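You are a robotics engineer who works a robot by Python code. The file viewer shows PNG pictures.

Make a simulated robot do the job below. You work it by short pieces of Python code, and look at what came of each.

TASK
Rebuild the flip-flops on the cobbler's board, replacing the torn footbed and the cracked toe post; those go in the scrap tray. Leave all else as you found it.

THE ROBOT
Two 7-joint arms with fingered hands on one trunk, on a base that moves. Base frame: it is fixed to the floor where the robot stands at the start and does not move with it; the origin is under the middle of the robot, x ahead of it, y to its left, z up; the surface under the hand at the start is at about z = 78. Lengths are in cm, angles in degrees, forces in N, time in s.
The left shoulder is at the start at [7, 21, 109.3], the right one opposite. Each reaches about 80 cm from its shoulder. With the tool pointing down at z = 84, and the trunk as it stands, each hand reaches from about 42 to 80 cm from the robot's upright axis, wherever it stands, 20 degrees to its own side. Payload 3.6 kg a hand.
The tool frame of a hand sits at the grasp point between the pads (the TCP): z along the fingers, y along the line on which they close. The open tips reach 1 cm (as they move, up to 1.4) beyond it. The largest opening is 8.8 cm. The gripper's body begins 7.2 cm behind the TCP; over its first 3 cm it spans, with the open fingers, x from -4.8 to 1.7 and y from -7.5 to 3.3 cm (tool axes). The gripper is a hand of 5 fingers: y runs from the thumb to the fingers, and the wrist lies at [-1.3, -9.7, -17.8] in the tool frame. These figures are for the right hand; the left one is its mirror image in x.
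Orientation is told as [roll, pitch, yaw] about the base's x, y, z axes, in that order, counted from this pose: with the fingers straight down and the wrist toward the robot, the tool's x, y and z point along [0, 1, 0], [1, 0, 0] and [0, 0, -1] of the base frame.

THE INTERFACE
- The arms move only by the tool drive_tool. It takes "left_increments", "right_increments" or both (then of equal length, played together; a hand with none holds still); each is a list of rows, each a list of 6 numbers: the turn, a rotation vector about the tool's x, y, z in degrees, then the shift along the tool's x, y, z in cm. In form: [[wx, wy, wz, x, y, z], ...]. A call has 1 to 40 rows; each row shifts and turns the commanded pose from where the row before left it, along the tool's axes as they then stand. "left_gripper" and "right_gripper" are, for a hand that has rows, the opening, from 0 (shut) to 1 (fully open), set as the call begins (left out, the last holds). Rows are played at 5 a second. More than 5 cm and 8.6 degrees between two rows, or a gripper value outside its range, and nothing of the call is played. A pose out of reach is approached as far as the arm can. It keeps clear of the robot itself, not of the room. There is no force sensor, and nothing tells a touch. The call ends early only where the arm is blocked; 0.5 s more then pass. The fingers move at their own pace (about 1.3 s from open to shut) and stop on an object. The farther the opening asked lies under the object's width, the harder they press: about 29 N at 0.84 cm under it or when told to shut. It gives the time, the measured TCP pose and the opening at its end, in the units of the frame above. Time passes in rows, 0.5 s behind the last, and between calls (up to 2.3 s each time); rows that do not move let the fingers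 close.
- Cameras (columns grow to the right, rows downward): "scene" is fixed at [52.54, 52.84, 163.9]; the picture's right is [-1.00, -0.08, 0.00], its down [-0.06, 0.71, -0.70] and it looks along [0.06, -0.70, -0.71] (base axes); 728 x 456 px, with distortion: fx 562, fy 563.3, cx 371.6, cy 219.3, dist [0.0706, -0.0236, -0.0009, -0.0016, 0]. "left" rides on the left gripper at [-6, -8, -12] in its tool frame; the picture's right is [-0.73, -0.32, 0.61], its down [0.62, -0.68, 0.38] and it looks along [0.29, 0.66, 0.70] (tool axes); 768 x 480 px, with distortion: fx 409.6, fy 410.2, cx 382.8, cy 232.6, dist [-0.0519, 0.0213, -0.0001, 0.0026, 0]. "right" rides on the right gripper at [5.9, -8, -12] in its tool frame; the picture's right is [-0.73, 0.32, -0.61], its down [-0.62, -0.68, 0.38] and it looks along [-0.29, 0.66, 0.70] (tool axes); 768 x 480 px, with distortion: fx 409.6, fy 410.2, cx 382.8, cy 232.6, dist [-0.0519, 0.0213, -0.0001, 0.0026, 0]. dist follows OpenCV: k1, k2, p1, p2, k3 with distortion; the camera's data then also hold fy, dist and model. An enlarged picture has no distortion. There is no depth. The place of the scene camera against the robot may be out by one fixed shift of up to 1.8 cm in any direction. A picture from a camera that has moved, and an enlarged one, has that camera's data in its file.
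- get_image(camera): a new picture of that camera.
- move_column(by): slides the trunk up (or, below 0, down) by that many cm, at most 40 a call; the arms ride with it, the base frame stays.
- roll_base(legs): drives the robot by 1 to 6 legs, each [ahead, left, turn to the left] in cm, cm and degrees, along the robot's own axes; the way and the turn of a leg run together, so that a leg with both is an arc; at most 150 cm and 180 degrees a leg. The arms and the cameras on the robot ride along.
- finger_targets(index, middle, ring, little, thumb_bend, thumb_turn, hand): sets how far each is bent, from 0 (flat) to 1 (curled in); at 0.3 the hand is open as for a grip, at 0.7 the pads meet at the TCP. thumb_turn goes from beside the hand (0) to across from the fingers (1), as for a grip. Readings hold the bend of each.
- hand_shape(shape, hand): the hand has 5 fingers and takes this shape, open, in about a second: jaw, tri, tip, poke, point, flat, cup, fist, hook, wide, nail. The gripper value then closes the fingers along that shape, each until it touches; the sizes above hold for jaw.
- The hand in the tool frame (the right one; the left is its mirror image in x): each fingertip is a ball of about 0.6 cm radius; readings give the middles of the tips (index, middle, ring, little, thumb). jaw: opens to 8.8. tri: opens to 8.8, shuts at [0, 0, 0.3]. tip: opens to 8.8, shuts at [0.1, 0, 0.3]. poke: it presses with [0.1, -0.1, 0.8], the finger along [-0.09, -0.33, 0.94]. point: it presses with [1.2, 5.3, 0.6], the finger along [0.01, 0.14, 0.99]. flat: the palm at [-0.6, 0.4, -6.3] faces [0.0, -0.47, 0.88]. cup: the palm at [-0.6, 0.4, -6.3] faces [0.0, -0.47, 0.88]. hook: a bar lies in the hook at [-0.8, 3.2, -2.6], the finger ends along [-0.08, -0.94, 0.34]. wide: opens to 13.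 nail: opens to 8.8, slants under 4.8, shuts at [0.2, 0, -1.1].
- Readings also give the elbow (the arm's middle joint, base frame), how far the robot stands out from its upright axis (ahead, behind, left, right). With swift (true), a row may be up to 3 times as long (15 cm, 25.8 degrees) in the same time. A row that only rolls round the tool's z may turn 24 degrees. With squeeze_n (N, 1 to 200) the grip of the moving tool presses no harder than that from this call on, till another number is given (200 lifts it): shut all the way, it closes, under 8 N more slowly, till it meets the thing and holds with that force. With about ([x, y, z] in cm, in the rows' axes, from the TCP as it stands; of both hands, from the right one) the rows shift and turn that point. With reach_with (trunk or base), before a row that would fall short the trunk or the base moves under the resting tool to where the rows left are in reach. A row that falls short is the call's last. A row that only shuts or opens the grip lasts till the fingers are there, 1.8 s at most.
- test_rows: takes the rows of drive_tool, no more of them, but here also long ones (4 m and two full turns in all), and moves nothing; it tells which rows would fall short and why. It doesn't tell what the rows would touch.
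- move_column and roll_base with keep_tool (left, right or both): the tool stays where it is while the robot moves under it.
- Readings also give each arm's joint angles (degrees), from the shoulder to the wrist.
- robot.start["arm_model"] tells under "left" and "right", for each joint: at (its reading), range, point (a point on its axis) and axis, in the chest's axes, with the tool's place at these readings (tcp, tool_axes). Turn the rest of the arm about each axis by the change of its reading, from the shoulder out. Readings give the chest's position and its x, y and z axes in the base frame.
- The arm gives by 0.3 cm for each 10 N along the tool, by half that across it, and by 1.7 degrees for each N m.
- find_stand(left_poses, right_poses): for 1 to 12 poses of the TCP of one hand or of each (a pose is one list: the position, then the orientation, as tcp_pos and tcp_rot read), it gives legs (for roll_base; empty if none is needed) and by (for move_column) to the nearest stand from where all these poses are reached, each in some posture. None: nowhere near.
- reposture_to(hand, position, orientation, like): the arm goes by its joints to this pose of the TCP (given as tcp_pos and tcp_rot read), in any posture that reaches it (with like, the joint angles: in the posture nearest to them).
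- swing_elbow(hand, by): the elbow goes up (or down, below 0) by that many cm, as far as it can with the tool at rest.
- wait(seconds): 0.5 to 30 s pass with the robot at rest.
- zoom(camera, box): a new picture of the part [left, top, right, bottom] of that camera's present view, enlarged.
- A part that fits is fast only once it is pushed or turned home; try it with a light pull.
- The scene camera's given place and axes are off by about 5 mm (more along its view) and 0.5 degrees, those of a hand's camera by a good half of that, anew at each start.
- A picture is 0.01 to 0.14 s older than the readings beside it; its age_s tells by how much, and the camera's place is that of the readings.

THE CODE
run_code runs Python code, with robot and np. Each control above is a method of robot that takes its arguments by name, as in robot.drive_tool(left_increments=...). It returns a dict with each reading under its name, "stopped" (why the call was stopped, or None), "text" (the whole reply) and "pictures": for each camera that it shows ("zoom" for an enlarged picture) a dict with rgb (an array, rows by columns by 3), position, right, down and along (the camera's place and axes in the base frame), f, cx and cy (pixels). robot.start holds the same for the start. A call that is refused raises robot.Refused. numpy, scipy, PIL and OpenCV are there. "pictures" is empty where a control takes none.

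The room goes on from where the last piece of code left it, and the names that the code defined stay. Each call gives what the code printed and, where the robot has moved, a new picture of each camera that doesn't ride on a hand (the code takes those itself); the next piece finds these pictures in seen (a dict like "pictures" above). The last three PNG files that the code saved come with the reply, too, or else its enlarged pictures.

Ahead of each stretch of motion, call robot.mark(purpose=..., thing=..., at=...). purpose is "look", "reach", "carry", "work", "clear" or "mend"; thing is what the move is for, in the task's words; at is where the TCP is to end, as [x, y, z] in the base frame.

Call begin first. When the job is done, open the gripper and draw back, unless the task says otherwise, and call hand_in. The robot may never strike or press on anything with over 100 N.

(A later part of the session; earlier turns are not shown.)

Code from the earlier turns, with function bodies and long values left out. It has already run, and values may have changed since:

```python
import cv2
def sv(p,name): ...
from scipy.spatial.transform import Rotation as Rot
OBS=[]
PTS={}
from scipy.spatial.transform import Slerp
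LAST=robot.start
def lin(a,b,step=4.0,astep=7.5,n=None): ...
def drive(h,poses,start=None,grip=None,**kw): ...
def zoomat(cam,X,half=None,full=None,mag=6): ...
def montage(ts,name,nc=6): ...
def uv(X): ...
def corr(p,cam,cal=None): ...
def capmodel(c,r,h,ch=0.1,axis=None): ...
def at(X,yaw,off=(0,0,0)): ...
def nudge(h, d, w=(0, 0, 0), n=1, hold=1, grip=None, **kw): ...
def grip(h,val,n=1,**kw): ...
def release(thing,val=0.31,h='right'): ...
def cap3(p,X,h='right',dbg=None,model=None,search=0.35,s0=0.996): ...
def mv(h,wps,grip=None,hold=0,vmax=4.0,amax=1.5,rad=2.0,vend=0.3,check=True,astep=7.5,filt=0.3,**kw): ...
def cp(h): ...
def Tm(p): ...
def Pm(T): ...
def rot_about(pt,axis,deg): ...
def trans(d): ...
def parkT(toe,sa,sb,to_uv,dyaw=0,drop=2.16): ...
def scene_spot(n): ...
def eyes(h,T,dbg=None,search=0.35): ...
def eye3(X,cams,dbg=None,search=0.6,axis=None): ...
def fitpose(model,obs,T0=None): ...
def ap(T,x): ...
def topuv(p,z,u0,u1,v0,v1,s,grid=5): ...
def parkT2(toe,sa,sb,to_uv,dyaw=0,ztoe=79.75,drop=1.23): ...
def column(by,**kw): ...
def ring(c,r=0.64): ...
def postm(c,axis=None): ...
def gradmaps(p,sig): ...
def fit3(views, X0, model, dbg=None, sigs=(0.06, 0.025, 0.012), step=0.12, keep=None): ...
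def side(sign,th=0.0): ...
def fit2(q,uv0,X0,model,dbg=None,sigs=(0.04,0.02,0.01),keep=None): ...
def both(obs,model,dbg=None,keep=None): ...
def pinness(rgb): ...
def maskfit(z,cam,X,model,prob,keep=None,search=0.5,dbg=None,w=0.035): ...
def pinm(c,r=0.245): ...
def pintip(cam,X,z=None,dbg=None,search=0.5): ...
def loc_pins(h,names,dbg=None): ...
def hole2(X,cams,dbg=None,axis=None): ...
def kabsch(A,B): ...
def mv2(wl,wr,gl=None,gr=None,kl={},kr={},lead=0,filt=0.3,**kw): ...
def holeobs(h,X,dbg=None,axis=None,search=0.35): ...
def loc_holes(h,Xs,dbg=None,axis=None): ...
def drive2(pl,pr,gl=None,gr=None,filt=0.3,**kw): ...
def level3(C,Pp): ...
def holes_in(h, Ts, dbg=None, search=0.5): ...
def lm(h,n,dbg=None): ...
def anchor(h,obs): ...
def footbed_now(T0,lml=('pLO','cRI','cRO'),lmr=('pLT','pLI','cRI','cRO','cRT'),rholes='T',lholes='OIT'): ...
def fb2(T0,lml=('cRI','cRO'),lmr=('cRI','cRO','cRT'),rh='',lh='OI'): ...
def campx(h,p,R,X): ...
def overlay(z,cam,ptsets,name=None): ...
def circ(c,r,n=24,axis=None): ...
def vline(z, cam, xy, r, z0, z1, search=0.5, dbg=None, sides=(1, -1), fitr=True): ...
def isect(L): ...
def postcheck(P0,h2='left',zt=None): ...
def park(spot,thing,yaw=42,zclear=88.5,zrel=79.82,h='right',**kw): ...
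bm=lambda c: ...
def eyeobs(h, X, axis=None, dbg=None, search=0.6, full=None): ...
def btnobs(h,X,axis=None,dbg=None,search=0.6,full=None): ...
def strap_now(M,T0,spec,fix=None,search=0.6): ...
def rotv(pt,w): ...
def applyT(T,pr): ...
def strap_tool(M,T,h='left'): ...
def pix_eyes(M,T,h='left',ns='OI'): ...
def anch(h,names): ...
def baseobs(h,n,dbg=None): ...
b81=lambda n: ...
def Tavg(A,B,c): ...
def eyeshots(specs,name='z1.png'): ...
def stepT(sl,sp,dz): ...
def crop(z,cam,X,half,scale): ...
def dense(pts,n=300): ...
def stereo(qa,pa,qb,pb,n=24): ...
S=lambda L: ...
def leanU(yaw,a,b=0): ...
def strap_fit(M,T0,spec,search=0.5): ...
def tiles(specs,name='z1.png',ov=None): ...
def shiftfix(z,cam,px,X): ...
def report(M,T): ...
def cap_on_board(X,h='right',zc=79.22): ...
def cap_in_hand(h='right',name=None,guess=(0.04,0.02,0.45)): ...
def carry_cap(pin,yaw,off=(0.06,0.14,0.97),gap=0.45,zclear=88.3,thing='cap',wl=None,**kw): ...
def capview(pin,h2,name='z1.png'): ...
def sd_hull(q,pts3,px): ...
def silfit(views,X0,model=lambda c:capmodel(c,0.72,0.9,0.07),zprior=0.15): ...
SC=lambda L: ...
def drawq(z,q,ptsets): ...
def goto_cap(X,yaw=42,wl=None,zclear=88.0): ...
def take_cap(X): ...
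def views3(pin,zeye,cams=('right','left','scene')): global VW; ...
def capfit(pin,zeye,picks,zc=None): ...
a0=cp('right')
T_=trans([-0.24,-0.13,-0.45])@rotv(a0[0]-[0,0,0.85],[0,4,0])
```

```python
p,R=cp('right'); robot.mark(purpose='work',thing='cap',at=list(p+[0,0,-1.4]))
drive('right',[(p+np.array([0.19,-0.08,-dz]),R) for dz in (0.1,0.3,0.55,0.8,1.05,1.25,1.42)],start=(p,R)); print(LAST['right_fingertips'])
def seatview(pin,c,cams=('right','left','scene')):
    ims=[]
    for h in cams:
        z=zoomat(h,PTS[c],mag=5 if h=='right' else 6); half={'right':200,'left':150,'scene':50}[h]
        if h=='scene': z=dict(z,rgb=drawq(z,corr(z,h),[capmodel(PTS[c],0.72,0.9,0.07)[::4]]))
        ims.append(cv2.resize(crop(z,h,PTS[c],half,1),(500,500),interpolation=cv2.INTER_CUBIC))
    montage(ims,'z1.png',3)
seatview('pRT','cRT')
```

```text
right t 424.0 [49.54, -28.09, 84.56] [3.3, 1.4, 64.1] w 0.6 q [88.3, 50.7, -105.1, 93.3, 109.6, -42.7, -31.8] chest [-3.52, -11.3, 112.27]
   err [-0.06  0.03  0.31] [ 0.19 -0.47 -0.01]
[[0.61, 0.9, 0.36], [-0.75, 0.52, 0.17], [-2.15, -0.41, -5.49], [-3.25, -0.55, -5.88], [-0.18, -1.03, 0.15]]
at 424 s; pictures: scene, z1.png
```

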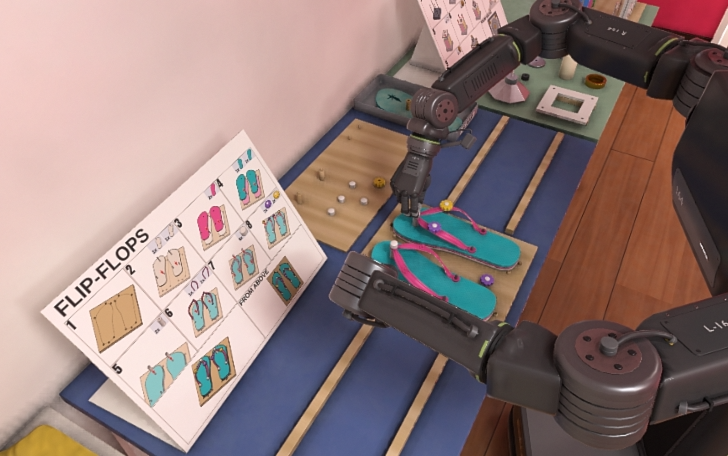

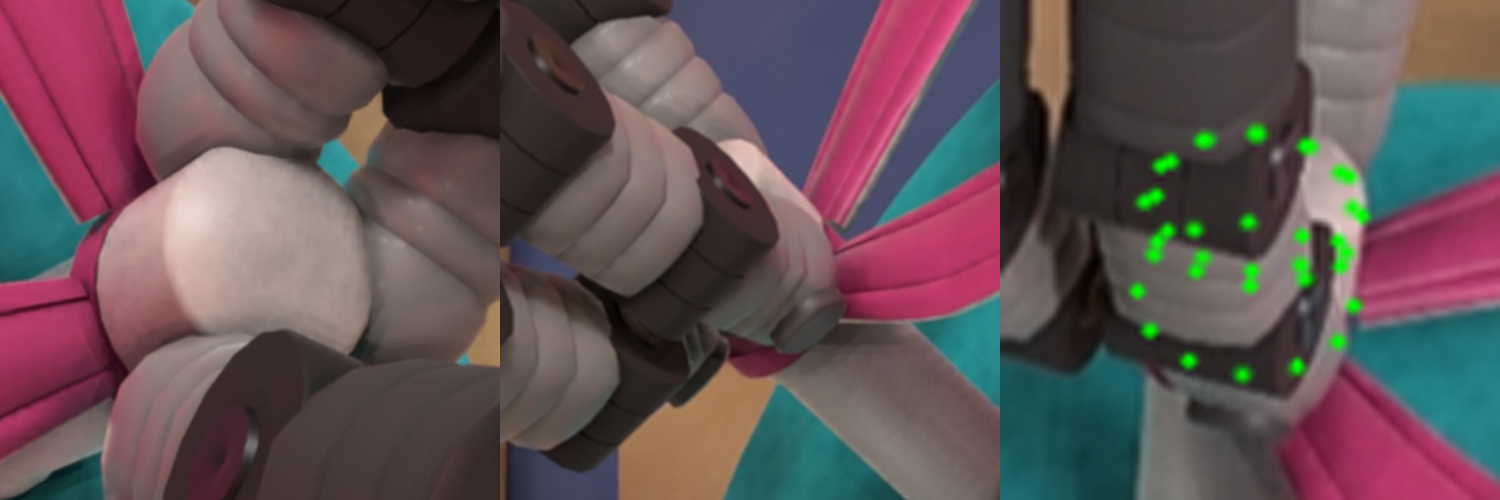

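```python
nudge('right',[0,0,0.7],n=3,hold=0,squeeze_n=3); print(LAST['right_fingertips']); seatview('pRT','cRT')
```

```text
right t 425.2 [49.45, -28.09, 84.83] [3.5, 1.8, 64.1] w 0.77 q [88.7, 50.8, -105.1, 93.9, 109.1, -43.2, -31.0] chest [-3.23, -11.49, 112.41]
   err [-0.15  0.03 -0.12] [-0.08 -0.11 -0.02]
[[0.82, 1.11, 0.52], [-0.78, 0.76, 0.31], [-2.14, -0.37, -5.29], [-3.08, -0.61, -5.71], [-0.1, -1.09, 0.24]]
at 425 s; pictures: scene, z1.png
```

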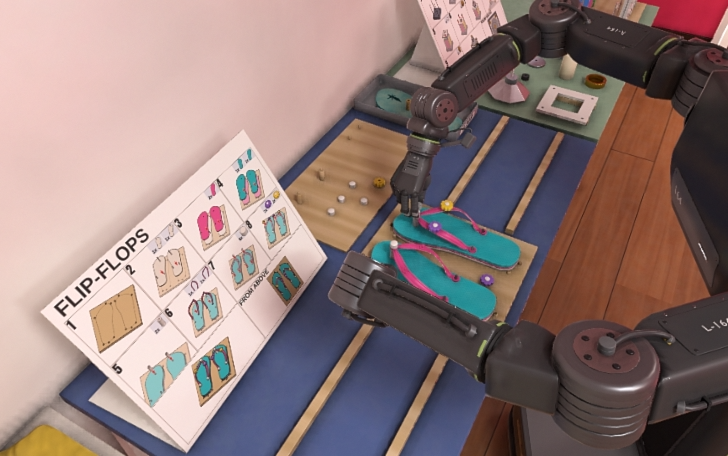

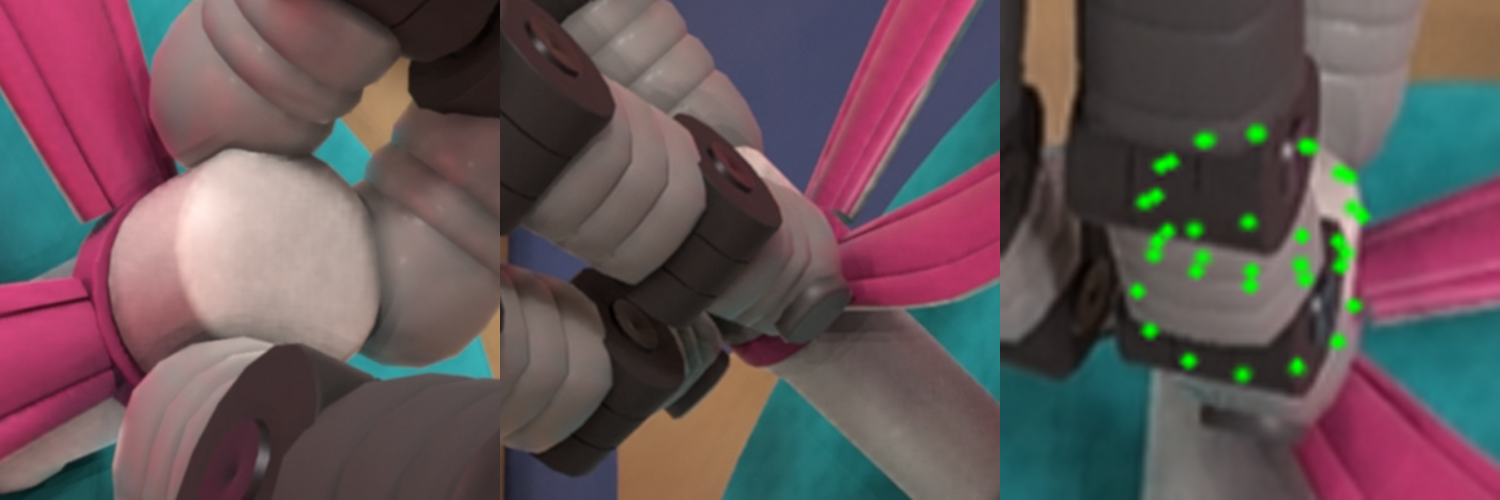

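```python
nudge('right',[0,0,0.35],n=2,hold=0,squeeze_n=4); print(LAST['right_fingertips']); release('cap',0.3)
def compare(c):
    ims=[crop(zoomat('right',PTS[c],mag=5),'right',PTS[c],200,1),crop(zoomat('scene',PTS[c]),'scene',PTS[c],50,4),crop(zoomat('left',PTS[c]),'left',PTS[c],200,1)]
    for n,cm,z,*_ in OBS:
        if n==c: ims.append(crop(z,cm,PTS[c],200 if cm!='scene' else 50,1 if cm!='scene' else 4))
    montage(ims[:6],'z1.png',3)
compare('cRT'); print(cap3(zoomat('right',PTS['cRT'],mag=5),PTS['cRT'],'right'))
```

```text
right t 426.3 [49.4, -28.03, 85.11] [3.4, 1.6, 64.2] w 0.67 q [89.0, 50.9, -104.8, 93.8, 109.3, -43.6, -31.0] chest [-3.26, -11.53, 112.39]
   err [-0.2   0.09 -0.19] [ 0.05 -0.29  0.08]
[[0.77, 1.0, 0.29], [-0.65, 0.76, 0.35], [-2.11, -0.38, -5.21], [-3.08, -0.61, -5.71], [-0.16, -1.03, 0.16]]
right t 427.7 [49.49, -28.14, 85.32] [3.4, 1.6, 64.2] w 2.57 q [89.0, 50.9, -104.8, 93.8, 109.4, -43.7, -31.1] chest [-3.3, -11.56, 112.39]
   err [-0.11 -0.02  0.02] [ 0.05 -0.29  0.08]
   tips [[0.69, 1.9, 0.4], [-0.83, 1.96, 0.46], [-2.15, -0.56, -4.65], [-3.06, -0.7, -5.18], [-0.11, -1.9, 0.2]]
(array([ 49.49, -27.77,  84.21]), array([0.13, 0.23, 0.89]), (np.float64(380.64593150031135), np.float64(240.99807221251436), np.float64(0.984599749266074), np.float64(0.8211345010094193)))
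at 428 s; pictures: scene, z1.png
```

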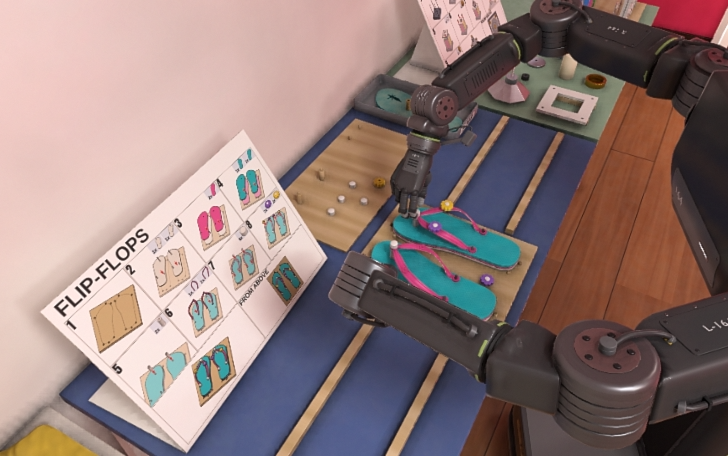

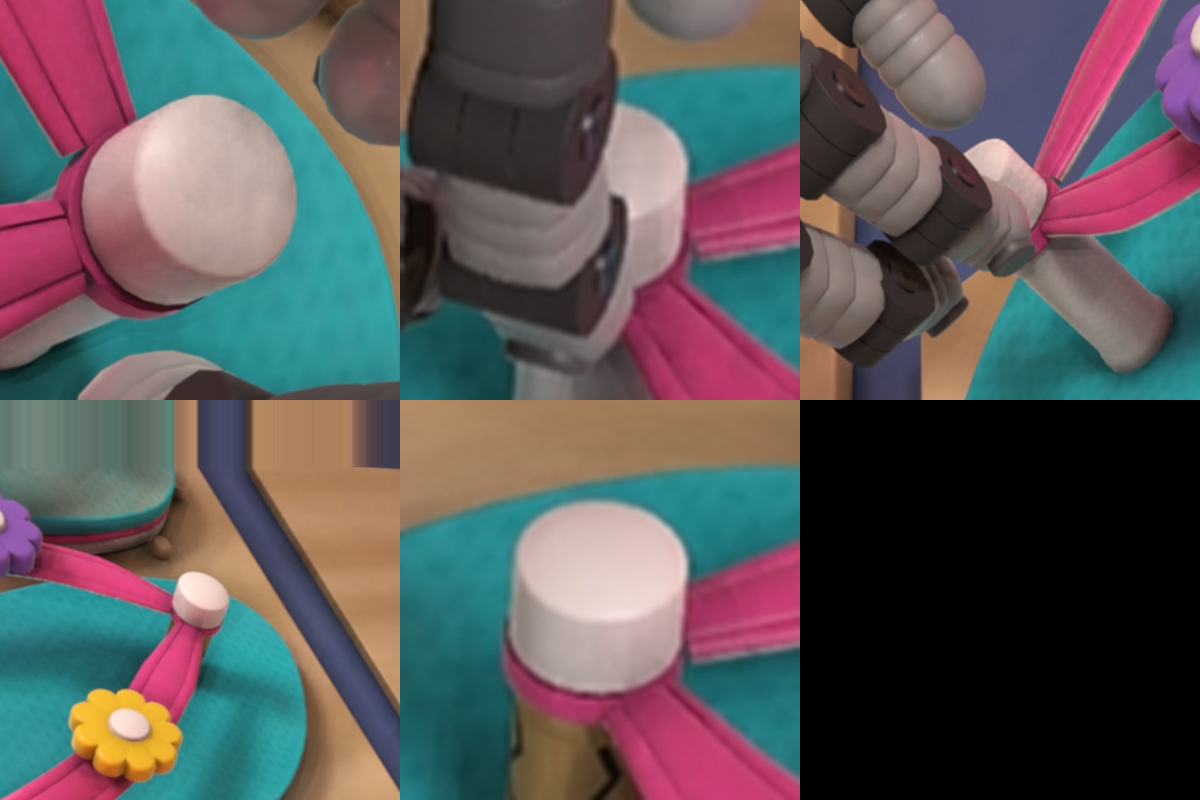

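```python
def take_cap(X,zt=0.47):
    T=cap_on_board(X)
    if np.abs(T[:2]).max()>0.75: raise RuntimeError('cap not where expected')
    nudge('right',cp('right')[1]@(T-np.array([0.04,0.06,zt])),n=1,hold=0)
    grip('right',0,n=1,squeeze_n=8)
    if LAST['right_grip_width']>1.0: grip('right',0,n=1,squeeze_n=8)
    return cap_in_hand(name='z1.png')
goto_cap(PTS['cC']); take_cap(PTS['cC'])
```

```text
right t 430.1 [60.72, -36.0, 80.04] [0.1, -0.1, 42.2] w 2.58 q [81.7, 42.6, -103.8, 64.6, 113.1, -36.0, -32.8] chest [-3.29, -11.51, 112.31]
   err [ 0.   -0.17  0.  ] [ 0.14 -0.01  0.2 ]
   cam err [-0.01 -0.16 -0.01]
   cap in tool [0.21 0.01 0.81] tcp z 80.03 [0.99 0.76]
right t 430.8 [60.59, -35.98, 79.8] [0.0, -0.2, 42.2] w 2.58 q [81.1, 42.5, -103.7, 64.5, 112.9, -35.5, -32.9] chest [-3.29, -11.51, 112.31]
   err [ 0.02 -0.2   0.11] [ 0.12 -0.14  0.14]
right t 432.4 [60.57, -35.99, 79.79] [0.0, -0.2, 42.2] w 0.67 q [81.1, 42.5, -103.7, 64.5, 112.9, -35.5, -32.8] chest [-3.3, -11.51, 112.31]
   err [ 0.   -0.21  0.1 ] [ 0.12 -0.14  0.14]
   tips [[0.66, 0.85, 0.28], [-0.7, 0.78, 0.33], [-2.16, -0.56, -5.07], [-2.98, -0.75, -5.56], [0.07, -1.17, 0.17]]
   cap in hand [-0.08  0.04  0.46] [0.99 0.46]
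at 432 s; pictures: scene, z1.png
```

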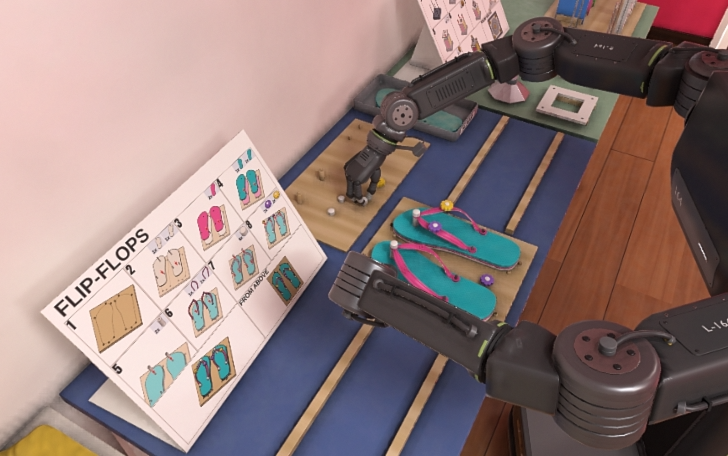

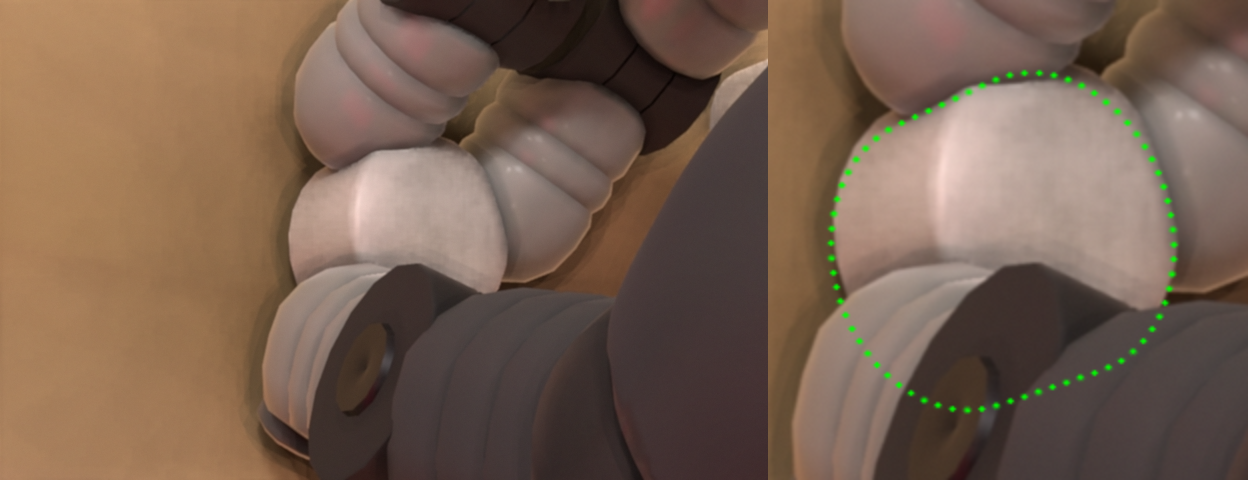

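```python
def carry_cap(pin,yaw,off=(0.0,0.08,0.97),gap=0.4,zclear=88.3,thing='cap',wl=None,**kw):
    p,R=cp('right'); g=at(PTS[pin]+[0,0,gap],yaw,np.array(off)); sl=Slerp([0,1],Rot.from_matrix([R,g[1]]))
    robot.mark(purpose='carry',thing=thing,at=list(g[0]-[0,0,gap+0.75]))
    dirn=g[0][:2]-p[:2]; L=np.linalg.norm(dirn); dirn/=L
    wps=[(p+[0,0,3.0],R),(np.r_[p[:2]+dirn*min(7,L*0.4),zclear],sl(0.4).as_matrix()),(np.r_[g[0][:2],max(zclear-0.3,g[0][2]+2.2)],g[1]),g]
    if wl is None: mv('right',wps,rad=1.8,amax=1.0,vend=0.15,filt=0,**kw)
    else: mv2(wl,wps,kl=dict(amax=0.8),kr=dict(rad=1.8,amax=1.0,vend=0.15),filt=0,**kw)
    print('   ',LAST['right_fingertips'])
def tri_centre(h='right'):
    t=np.array(LAST[h+'_fingertips'])[[0,1,4]]; A=2*(t[1:,:2]-t[0,:2]); b_=(t[1:,:2]**2).sum(1)-(t[0,:2]**2).sum(); return np.linalg.solve(A,b_)
carry_cap('pLI',60,off=(-0.05,0.05,0.95)); print(tri_centre()); cap_in_hand(name='z3.png'); views3('pLI',81.29)
```

```text
right t 435.9 [41.44, -14.81, 83.39] [-0.4, -0.2, 60.1] w 0.7 q [92.1, 38.9, -114.2, 115.8, 61.1, -34.7, 31.3] chest [-3.36, -11.45, 112.79]
   err [-0.1  -0.18 -0.08] [-0.03 -0.45  0.1 ]
    [[0.69, 0.82, 0.27], [-0.79, 0.78, 0.32], [-2.07, -0.47, -5.49], [-2.91, -0.5, -5.92], [-0.14, -1.01, 0.18]]
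[-0.03  0.04]
   cap in hand [-0.23  0.17  0.47] [0.98 0.5 ]
at 436 s; pictures: scene, z3.png, z1.png
```

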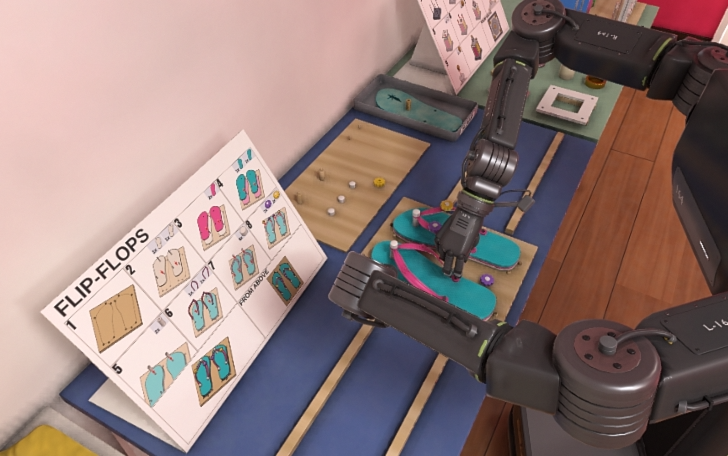

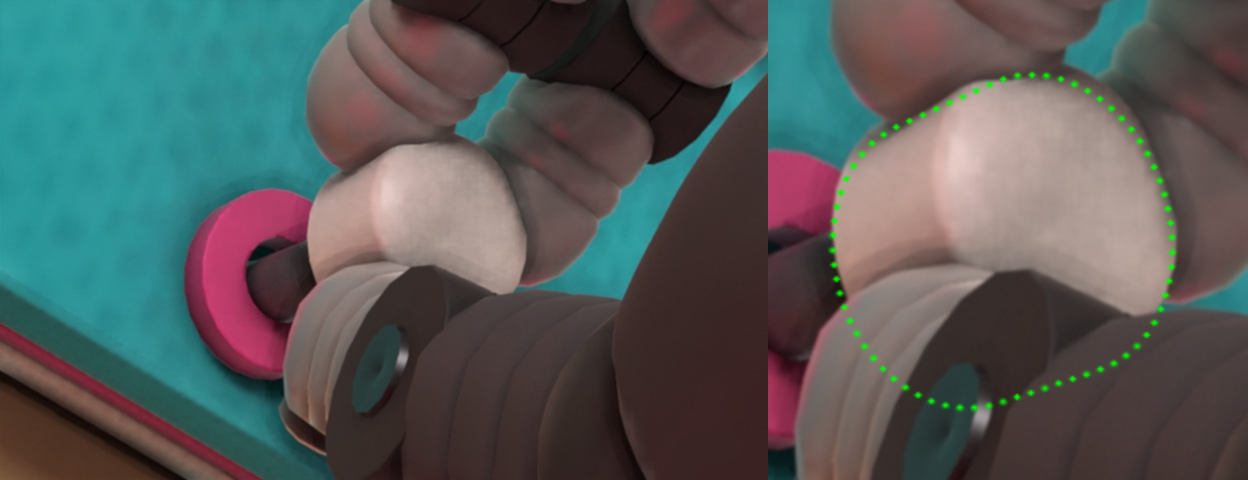

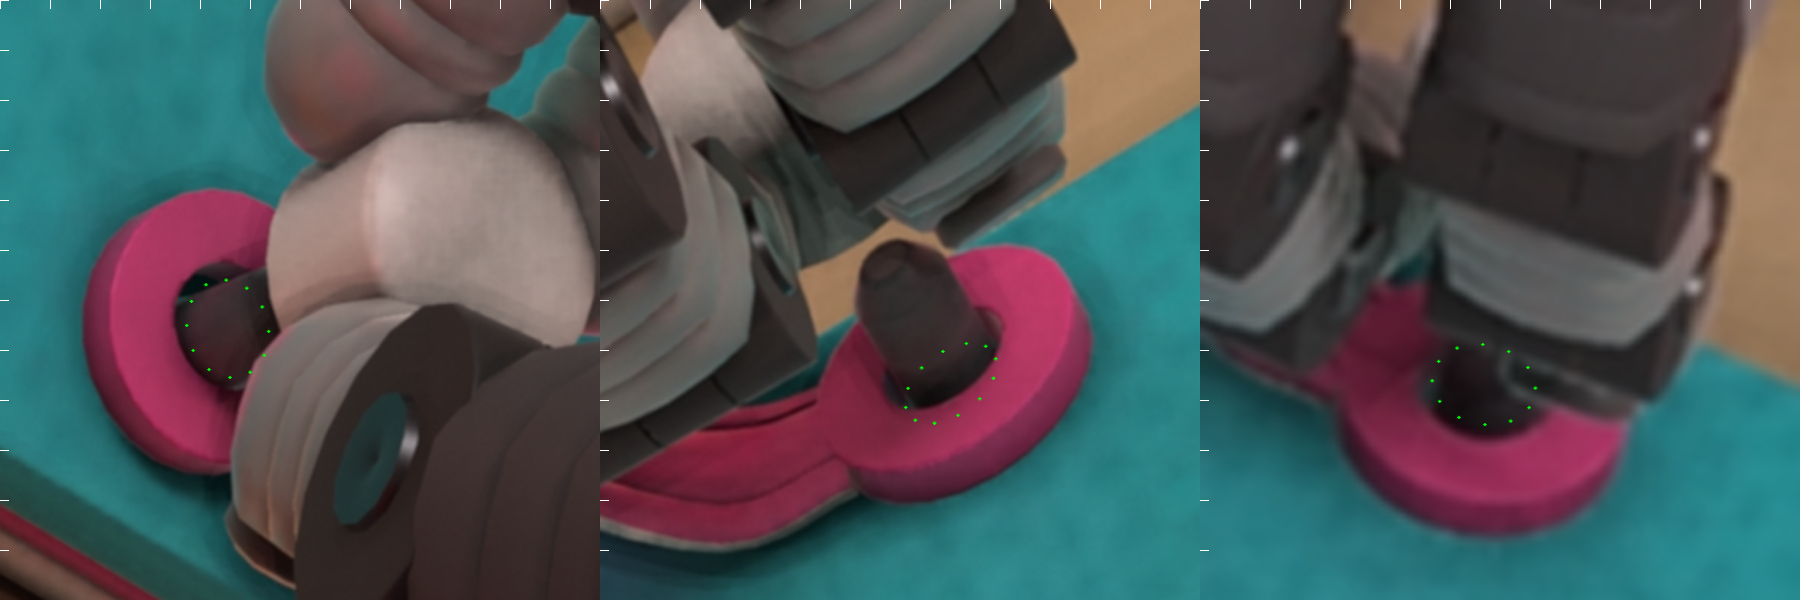

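```python
D=capfit('pLI',81.29,{'right':((222,337),[(267,250),(272,300),(280,330),(275,205),(595,270),(585,210)]),'left':((345,362),[(45,85),(60,45),(90,15),(215,265),(255,245)])})
```

```text
shift right [0.02 0.05 0.03]
   shift left [ 0.05  0.06 -0.08]
   silfit res [ 0.01  0.01  0.    0.    0.    0.01  0.01 -0.01  0.03  0.01  0.01  0.07]
   cap - pin tip [-0.03 -0.02  1.19]
at 436 s; pictures: z2.png
```

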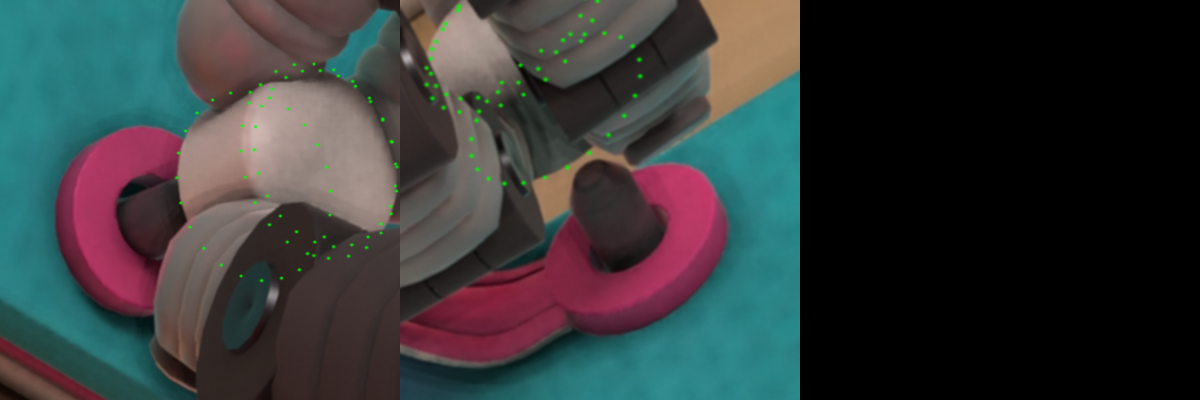

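```python
def press_cap(D,over=0.25,seat=-0.39,R2=None):
    p,R=cp('right'); dz=D[2]-seat+over; robot.mark(purpose='work',thing='cap',at=list(p+[0,0,-dz]))
    n=int(np.ceil(dz/0.27)); zs=np.r_[0.15,np.linspace(0,dz,n+1)[2:]]
    drive('right',[(p+np.array([-D[0],-D[1],-z_]),R) for z_ in zs],start=(p,R)); print('   ',LAST['right_fingertips'])
press_cap(D); seatview('pLI','cLI')
```

```text
right t 437.8 [41.46, -14.6, 81.99] [-0.3, -0.3, 60.1] w 0.59 q [89.6, 38.2, -114.2, 114.2, 58.5, -33.8, 31.8] chest [-3.38, -11.37, 112.56]
   err [-0.12  0.01  0.35] [ 0.11 -0.41  0.1 ]
    [[0.7, 0.67, 0.32], [-0.77, 0.54, 0.2], [-2.08, -0.43, -5.41], [-3.23, -0.49, -5.92], [0.03, -0.98, 0.17]]
at 438 s; pictures: scene, z1.png
```

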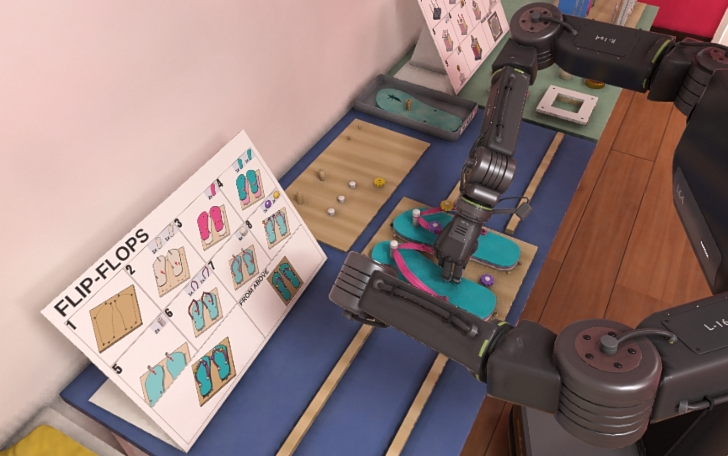

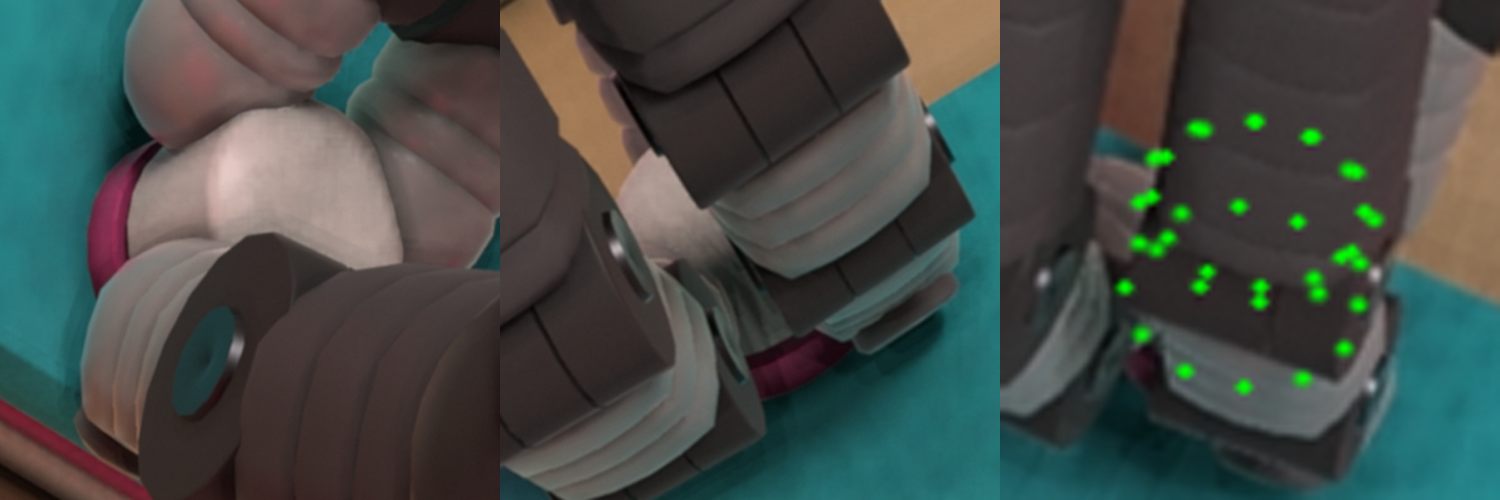

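```python
def tug(c,up=0.95):
    nudge('right',[0,0,up],n=4,hold=0,squeeze_n=4); print('   ',LAST['right_fingertips']); return cap_in_hand(name='z2.png',guess=(0,0.05,0.7))
tug('cLI'); seatview('pLI','cLI')
```

```text
right t 439.1 [41.52, -14.62, 82.63] [-0.2, -0.1, 59.9] w 0.41 q [90.6, 38.4, -113.9, 114.8, 59.8, -34.5, 31.5] chest [-3.26, -11.54, 112.56]
   err [-0.06 -0.01  0.04] [-0.01 -0.22 -0.1 ]
    [[0.76, 0.86, 0.29], [-0.77, 0.54, 0.2], [-2.1, -0.43, -5.24], [-3.07, -0.45, -5.72], [0.07, -0.73, 0.29]]
   cap in hand [ 0.13 -0.31  0.74] [1.01 0.45]
at 439 s; pictures: scene, z2.png, z1.png
```

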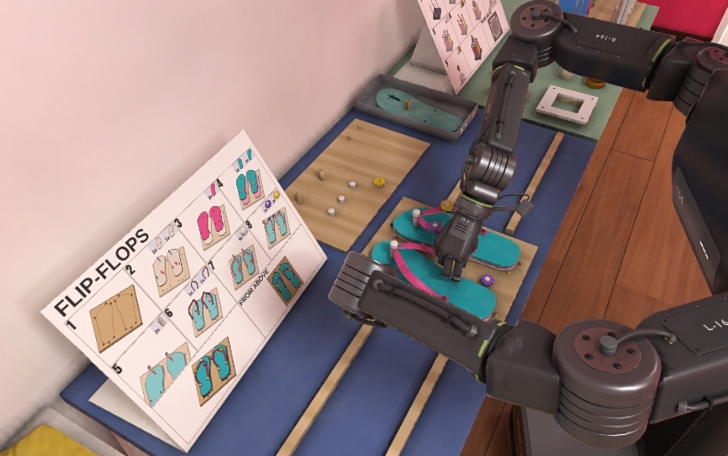

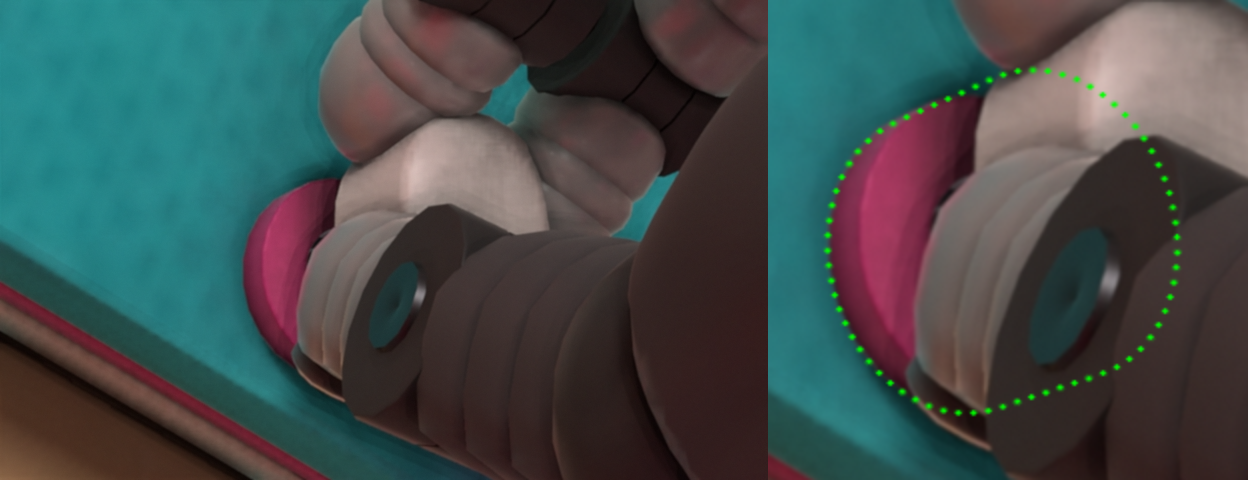

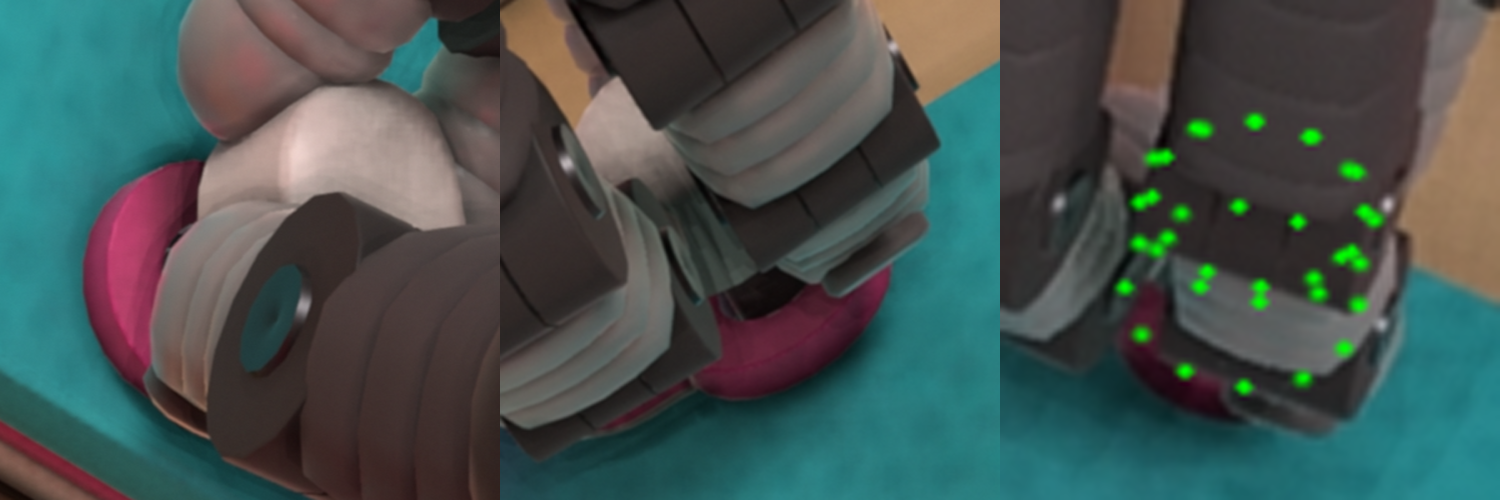

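```python
p,R=cp('right'); robot.mark(purpose='work',thing='cap',at=list(p+[0,0,-0.6]))
nudge('right',[0,0,-0.62],n=3,hold=0); grip('right',0.22,n=1)
nudge('right',[0,0,0.5],n=1,hold=0)
seatview('pLI','cLI'); zz=zoomat('right',PTS['cLI'],mag=5); print(cap3(zz,PTS['cLI']+[0,0,0.2],'right')); sv(zz,'z2.png')
```

```text
right t 440.1 [41.58, -14.79, 82.12] [-0.2, -0.1, 59.9] w 0.41 q [89.6, 38.4, -114.1, 114.3, 58.9, -34.1, 31.5] chest [-3.27, -11.55, 112.56]
   err [ 0.   -0.18  0.15] [-0.01 -0.22 -0.1 ]
right t 441.7 [41.5, -14.77, 81.92] [-0.2, -0.1, 60.1] w 2.06 q [89.5, 38.4, -114.1, 114.3, 58.8, -34.1, 31.5] chest [-3.26, -11.55, 112.56]
   err [-0.08 -0.16 -0.05] [-0.01 -0.22  0.1 ]
   tips [[0.78, 1.55, 0.26], [-0.75, 1.64, 0.32], [-2.1, -0.52, -4.67], [-3.04, -0.68, -5.28], [-0.01, -1.59, 0.23]]
right t 442.4 [41.47, -14.77, 82.7] [-0.5, -0.1, 59.8] w 2.06 q [90.3, 38.6, -113.9, 114.8, 59.7, -34.5, 31.2] chest [-3.27, -11.55, 112.56]
   err [-0.11 -0.16  0.23] [-0.16 -0.48 -0.2 ]
(array([ 41.46, -14.6 ,  81.78]), array([0.01, 0.06, 0.63]), (np.float64(381.34106529984695), np.float64(230.16580430945876), np.float64(0.990990073540695), np.float64(0.8145028149881808)))
at 442 s; pictures: scene, z1.png, z2.png
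```

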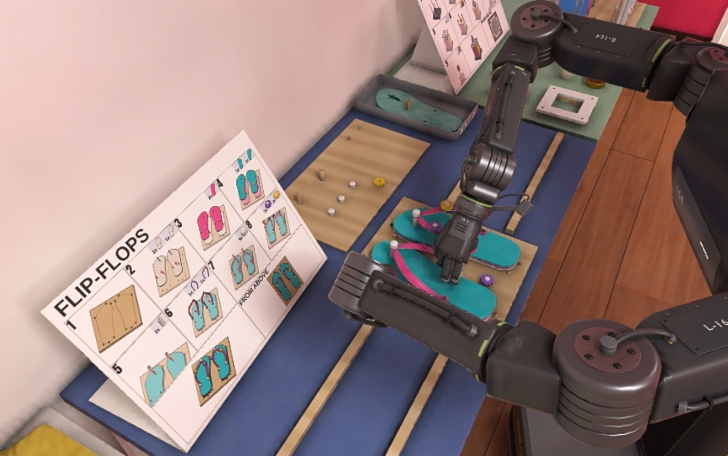

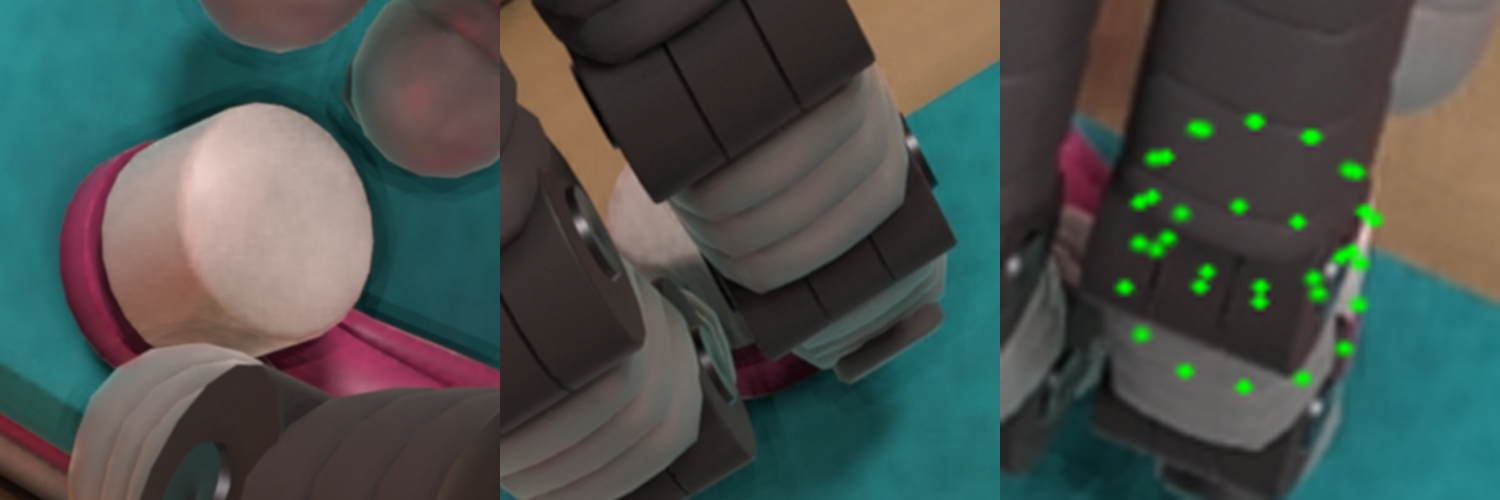

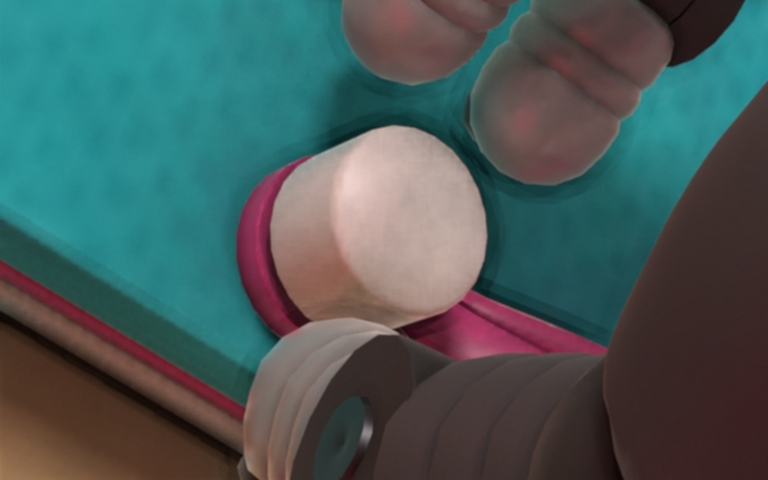

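```python
nudge('right',[0,0,-0.08],n=1,hold=0,grip=0,squeeze_n=12)
if LAST['right_grip_width']>0.9: grip('right',0,n=1,squeeze_n=12)
nudge('right',[0,0,-0.6],n=3,hold=0); print(LAST['right_fingertips']); seatview('pLI','cLI')
```

```text
right t 443.7 [41.48, -14.82, 82.69] [-0.4, -0.1, 59.8] w 0.89 q [90.3, 38.6, -113.9, 114.8, 59.9, -34.4, 31.1] chest [-3.28, -11.57, 112.56]
   err [-0.1  -0.21  0.3 ] [-0.11 -0.4  -0.2 ]
time_s: 444.6
left_tcp_pos: [54.11, -1.56, 88.44]
left_tcp_rot: [0.0, 0.1, -96.9]
left_grip_width: 3.96
left_shape: tip
left_bend: [0.51, 0.93, 0.95, 0.96, 0.53, 1.0]
left_fingertips: [[-0.08, 2.6, 0.25], [0.78, -0.22, -3.98], [2.06, -0.49, -4.72], [2.94, -0.66, -5.23], [0.0, -2.54, 0.31]]
left_joint angles: [90.4, 29.3, -103.7, 65.4, 132.2, -63.3, -74.0]
left_elbow: [31.1, 22.04, 112.06]
right_tcp_pos: [41.64, -14.76, 82.49]
right_tcp_rot: [-0.4, -0.2, 59.9]
right_grip_width: 0.61
right_shape: tri
right_bend: [0.71, 0.7, 1.0, 1.0, 0.68, 1.0]
right_fingertips: [[0.73, 0.43, 0.2], [-0.76, 0.57,
right t 444.6 [41.64, -14.76, 82.49] [-0.4, -0.2, 59.9] w 0.61 q [89.8, 38.4, -113.8, 114.2, 59.4, -34.2, 31.1] chest [-3.44, -11.43, 112.62]
   err [ 0.06 -0.15  0.7 ] [-0.03 -0.45 -0.1 ]
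[[0.73, 0.43, 0.2], [-0.76, 0.57, 0.19], [-2.06, -0.42, -5.34], [-2.97, -0.47, -5.93], [0.04, -0.71, 0.17]]
at 445 s; pictures: scene, z1.png
```

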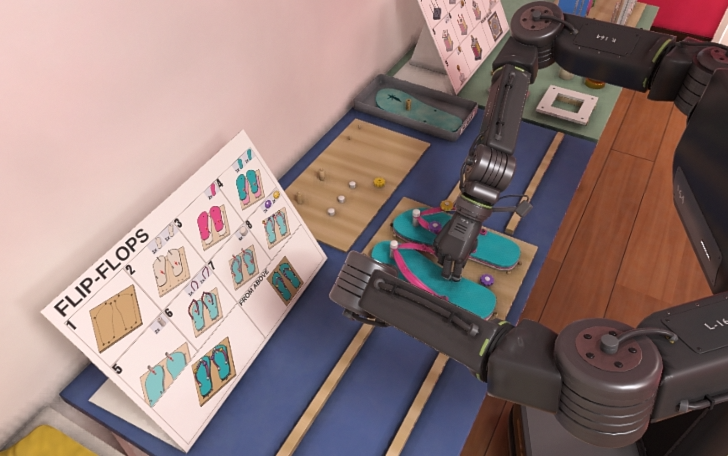

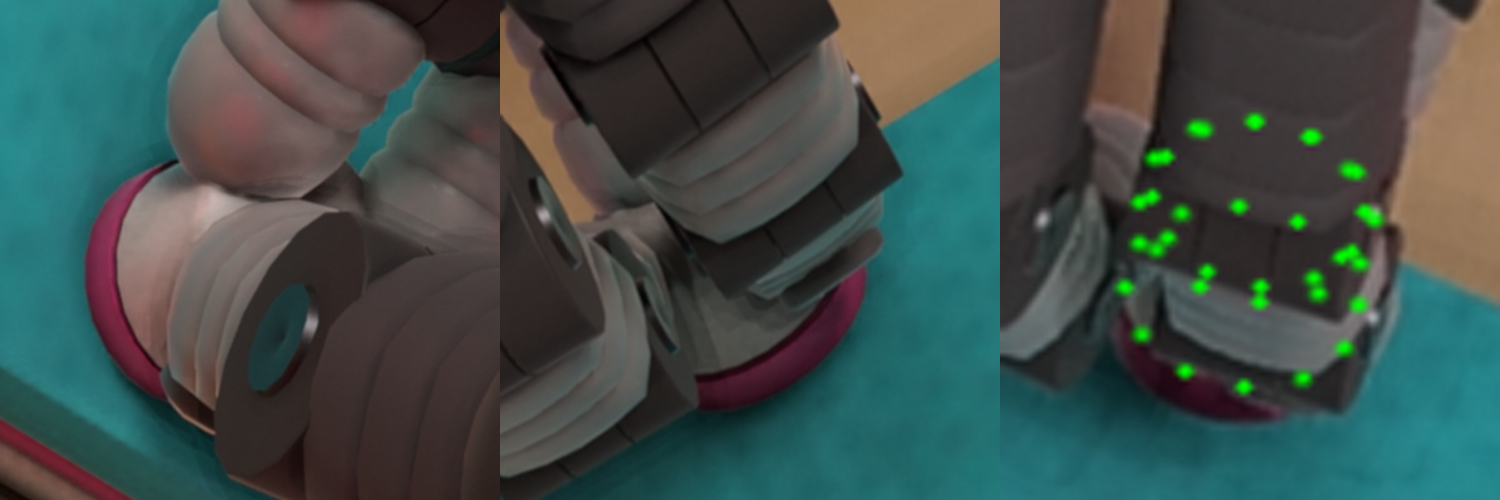

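```python
print(LAST['stopped'],LAST['text'][-500:])
nudge('right',[0,0,0.65],n=1,hold=0); grip('right',0.25,n=1)
zz=zoomat('right',PTS['cLI'],mag=5); Y,T,e=cap3(zz,PTS['cLI'],'right'); print(Y,T); compare('cLI')
```

```text
None [-0.76, 0.57, 0.19], [-2.06, -0.42, -5.34], [-2.97, -0.47, -5.93], [0.04, -0.71, 0.17]]
right_joint angles: [89.8, 38.4, -113.8, 114.2, 59.4, -34.2, 31.1]
right_elbow: [29.16, -49.17, 111.4]
right joints allow a turn about the tool's z of: [160.0, -10.0]
trunk travel left (down, up): [-66.0, 28.0]
robot x, y, heading: [-3.43, -11.56, 0.3]
stands out: [65.2, 26.7, 40.8, 45.1]
chest position: [-3.44, -11.43, 112.62]
chest axes: [[1.0, 0.001, -0.0019], [-0.001, 1.0, 0.0004], [0.0019, -0.0004, 1.0]]
right t 445.2 [41.64, -14.78, 82.53] [-0.3, -0.2, 60.0] w 0.6 q [90.1, 38.6, -113.7, 114.6, 59.7, -34.5, 31.0] chest [-3.26, -11.51, 112.58]
   err [ 0.06 -0.17  0.09] [ 0.02 -0.36 -0.  ]
right t 446.2 [41.44, -14.78, 82.43] [-0.2, -0.2, 60.0] w 2.25 q [90.0, 38.6, -113.7, 114.7, 59.6, -34.5, 31.1] chest [-3.29, -11.52, 112.61]
   err [-0.14 -0.17 -0.01] [ 0.07 -0.27 -0.  ]
   tips [[0.8, 1.75, 0.22], [-0.71, 1.67, 0.28], [-2.06, -0.63, -4.75], [-3.08, -0.72, -5.24], [0.04, -1.93, 0.34]]
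[ 41.59 -14.6   81.74] [-0.02  0.05  0.64]
at 446 s; pictures: scene, z1.png
```

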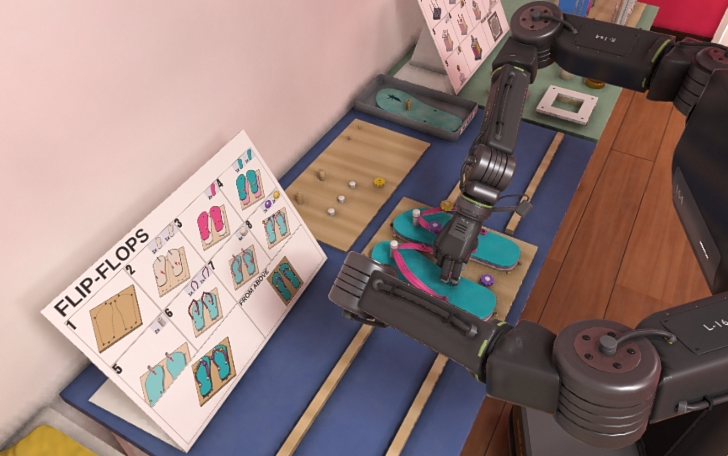

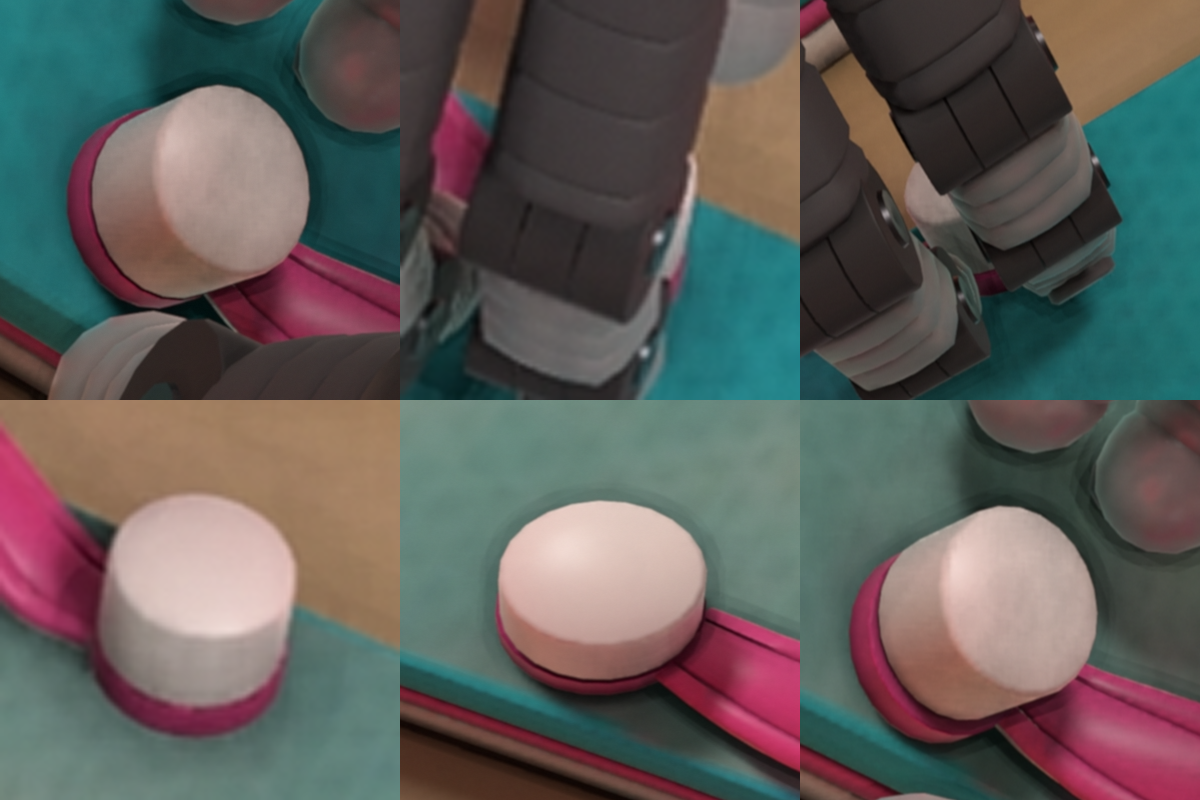

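```python
robot.mark(purpose='work',thing='cap',at=list(cp('right')[0]+[0,0,0.2]))
p,R=cp('right'); drive('right',[(p+[0,0,-0.3],R)]*3,start=(p,R),grip=0,squeeze_n=4); print(LAST['right_fingertips'])
b0=zoomat('right',PTS['cLI'],mag=5)
nudge('right',[0,0,0.55],n=3,hold=0); print(LAST['right_fingertips'])
montage([crop(b0,'right',PTS['cLI'],220,1),crop(zoomat('right',PTS['cLI'],mag=5),'right',PTS['cLI'],220,1)],'z1.png',2)
```

```text
right t 447.4 [41.53, -14.68, 82.12] [-0.1, -0.2, 59.9] w 0.48 q [89.5, 38.3, -113.6, 114.4, 59.1, -34.5, 31.4] chest [-3.29, -11.49, 112.61]
   err [-0.05 -0.07 -0.02] [ 0.12 -0.19 -0.1 ]
[[0.81, 0.67, 0.33], [-0.66, 0.87, 0.34], [-2.06, -0.63, -4.75], [-3.08, -0.72, -5.24], [0.0, -1.28, 0.33]]
right t 448.7 [41.55, -14.74, 82.48] [-0.1, -0.2, 59.9] w 0.39 q [90.0, 38.5, -113.5, 114.7, 59.7, -34.7, 31.2] chest [-3.25, -11.52, 112.6]
   err [-0.03 -0.13 -0.21] [ 0.12 -0.19 -0.1 ]
[[0.73, 0.82, 0.4], [-0.7, 0.9, 0.41], [-2.12, -0.5, -5.17], [-3.11, -0.58, -5.69], [0.04, -1.13, 0.3]]
at 449 s; pictures: scene, z1.png
```

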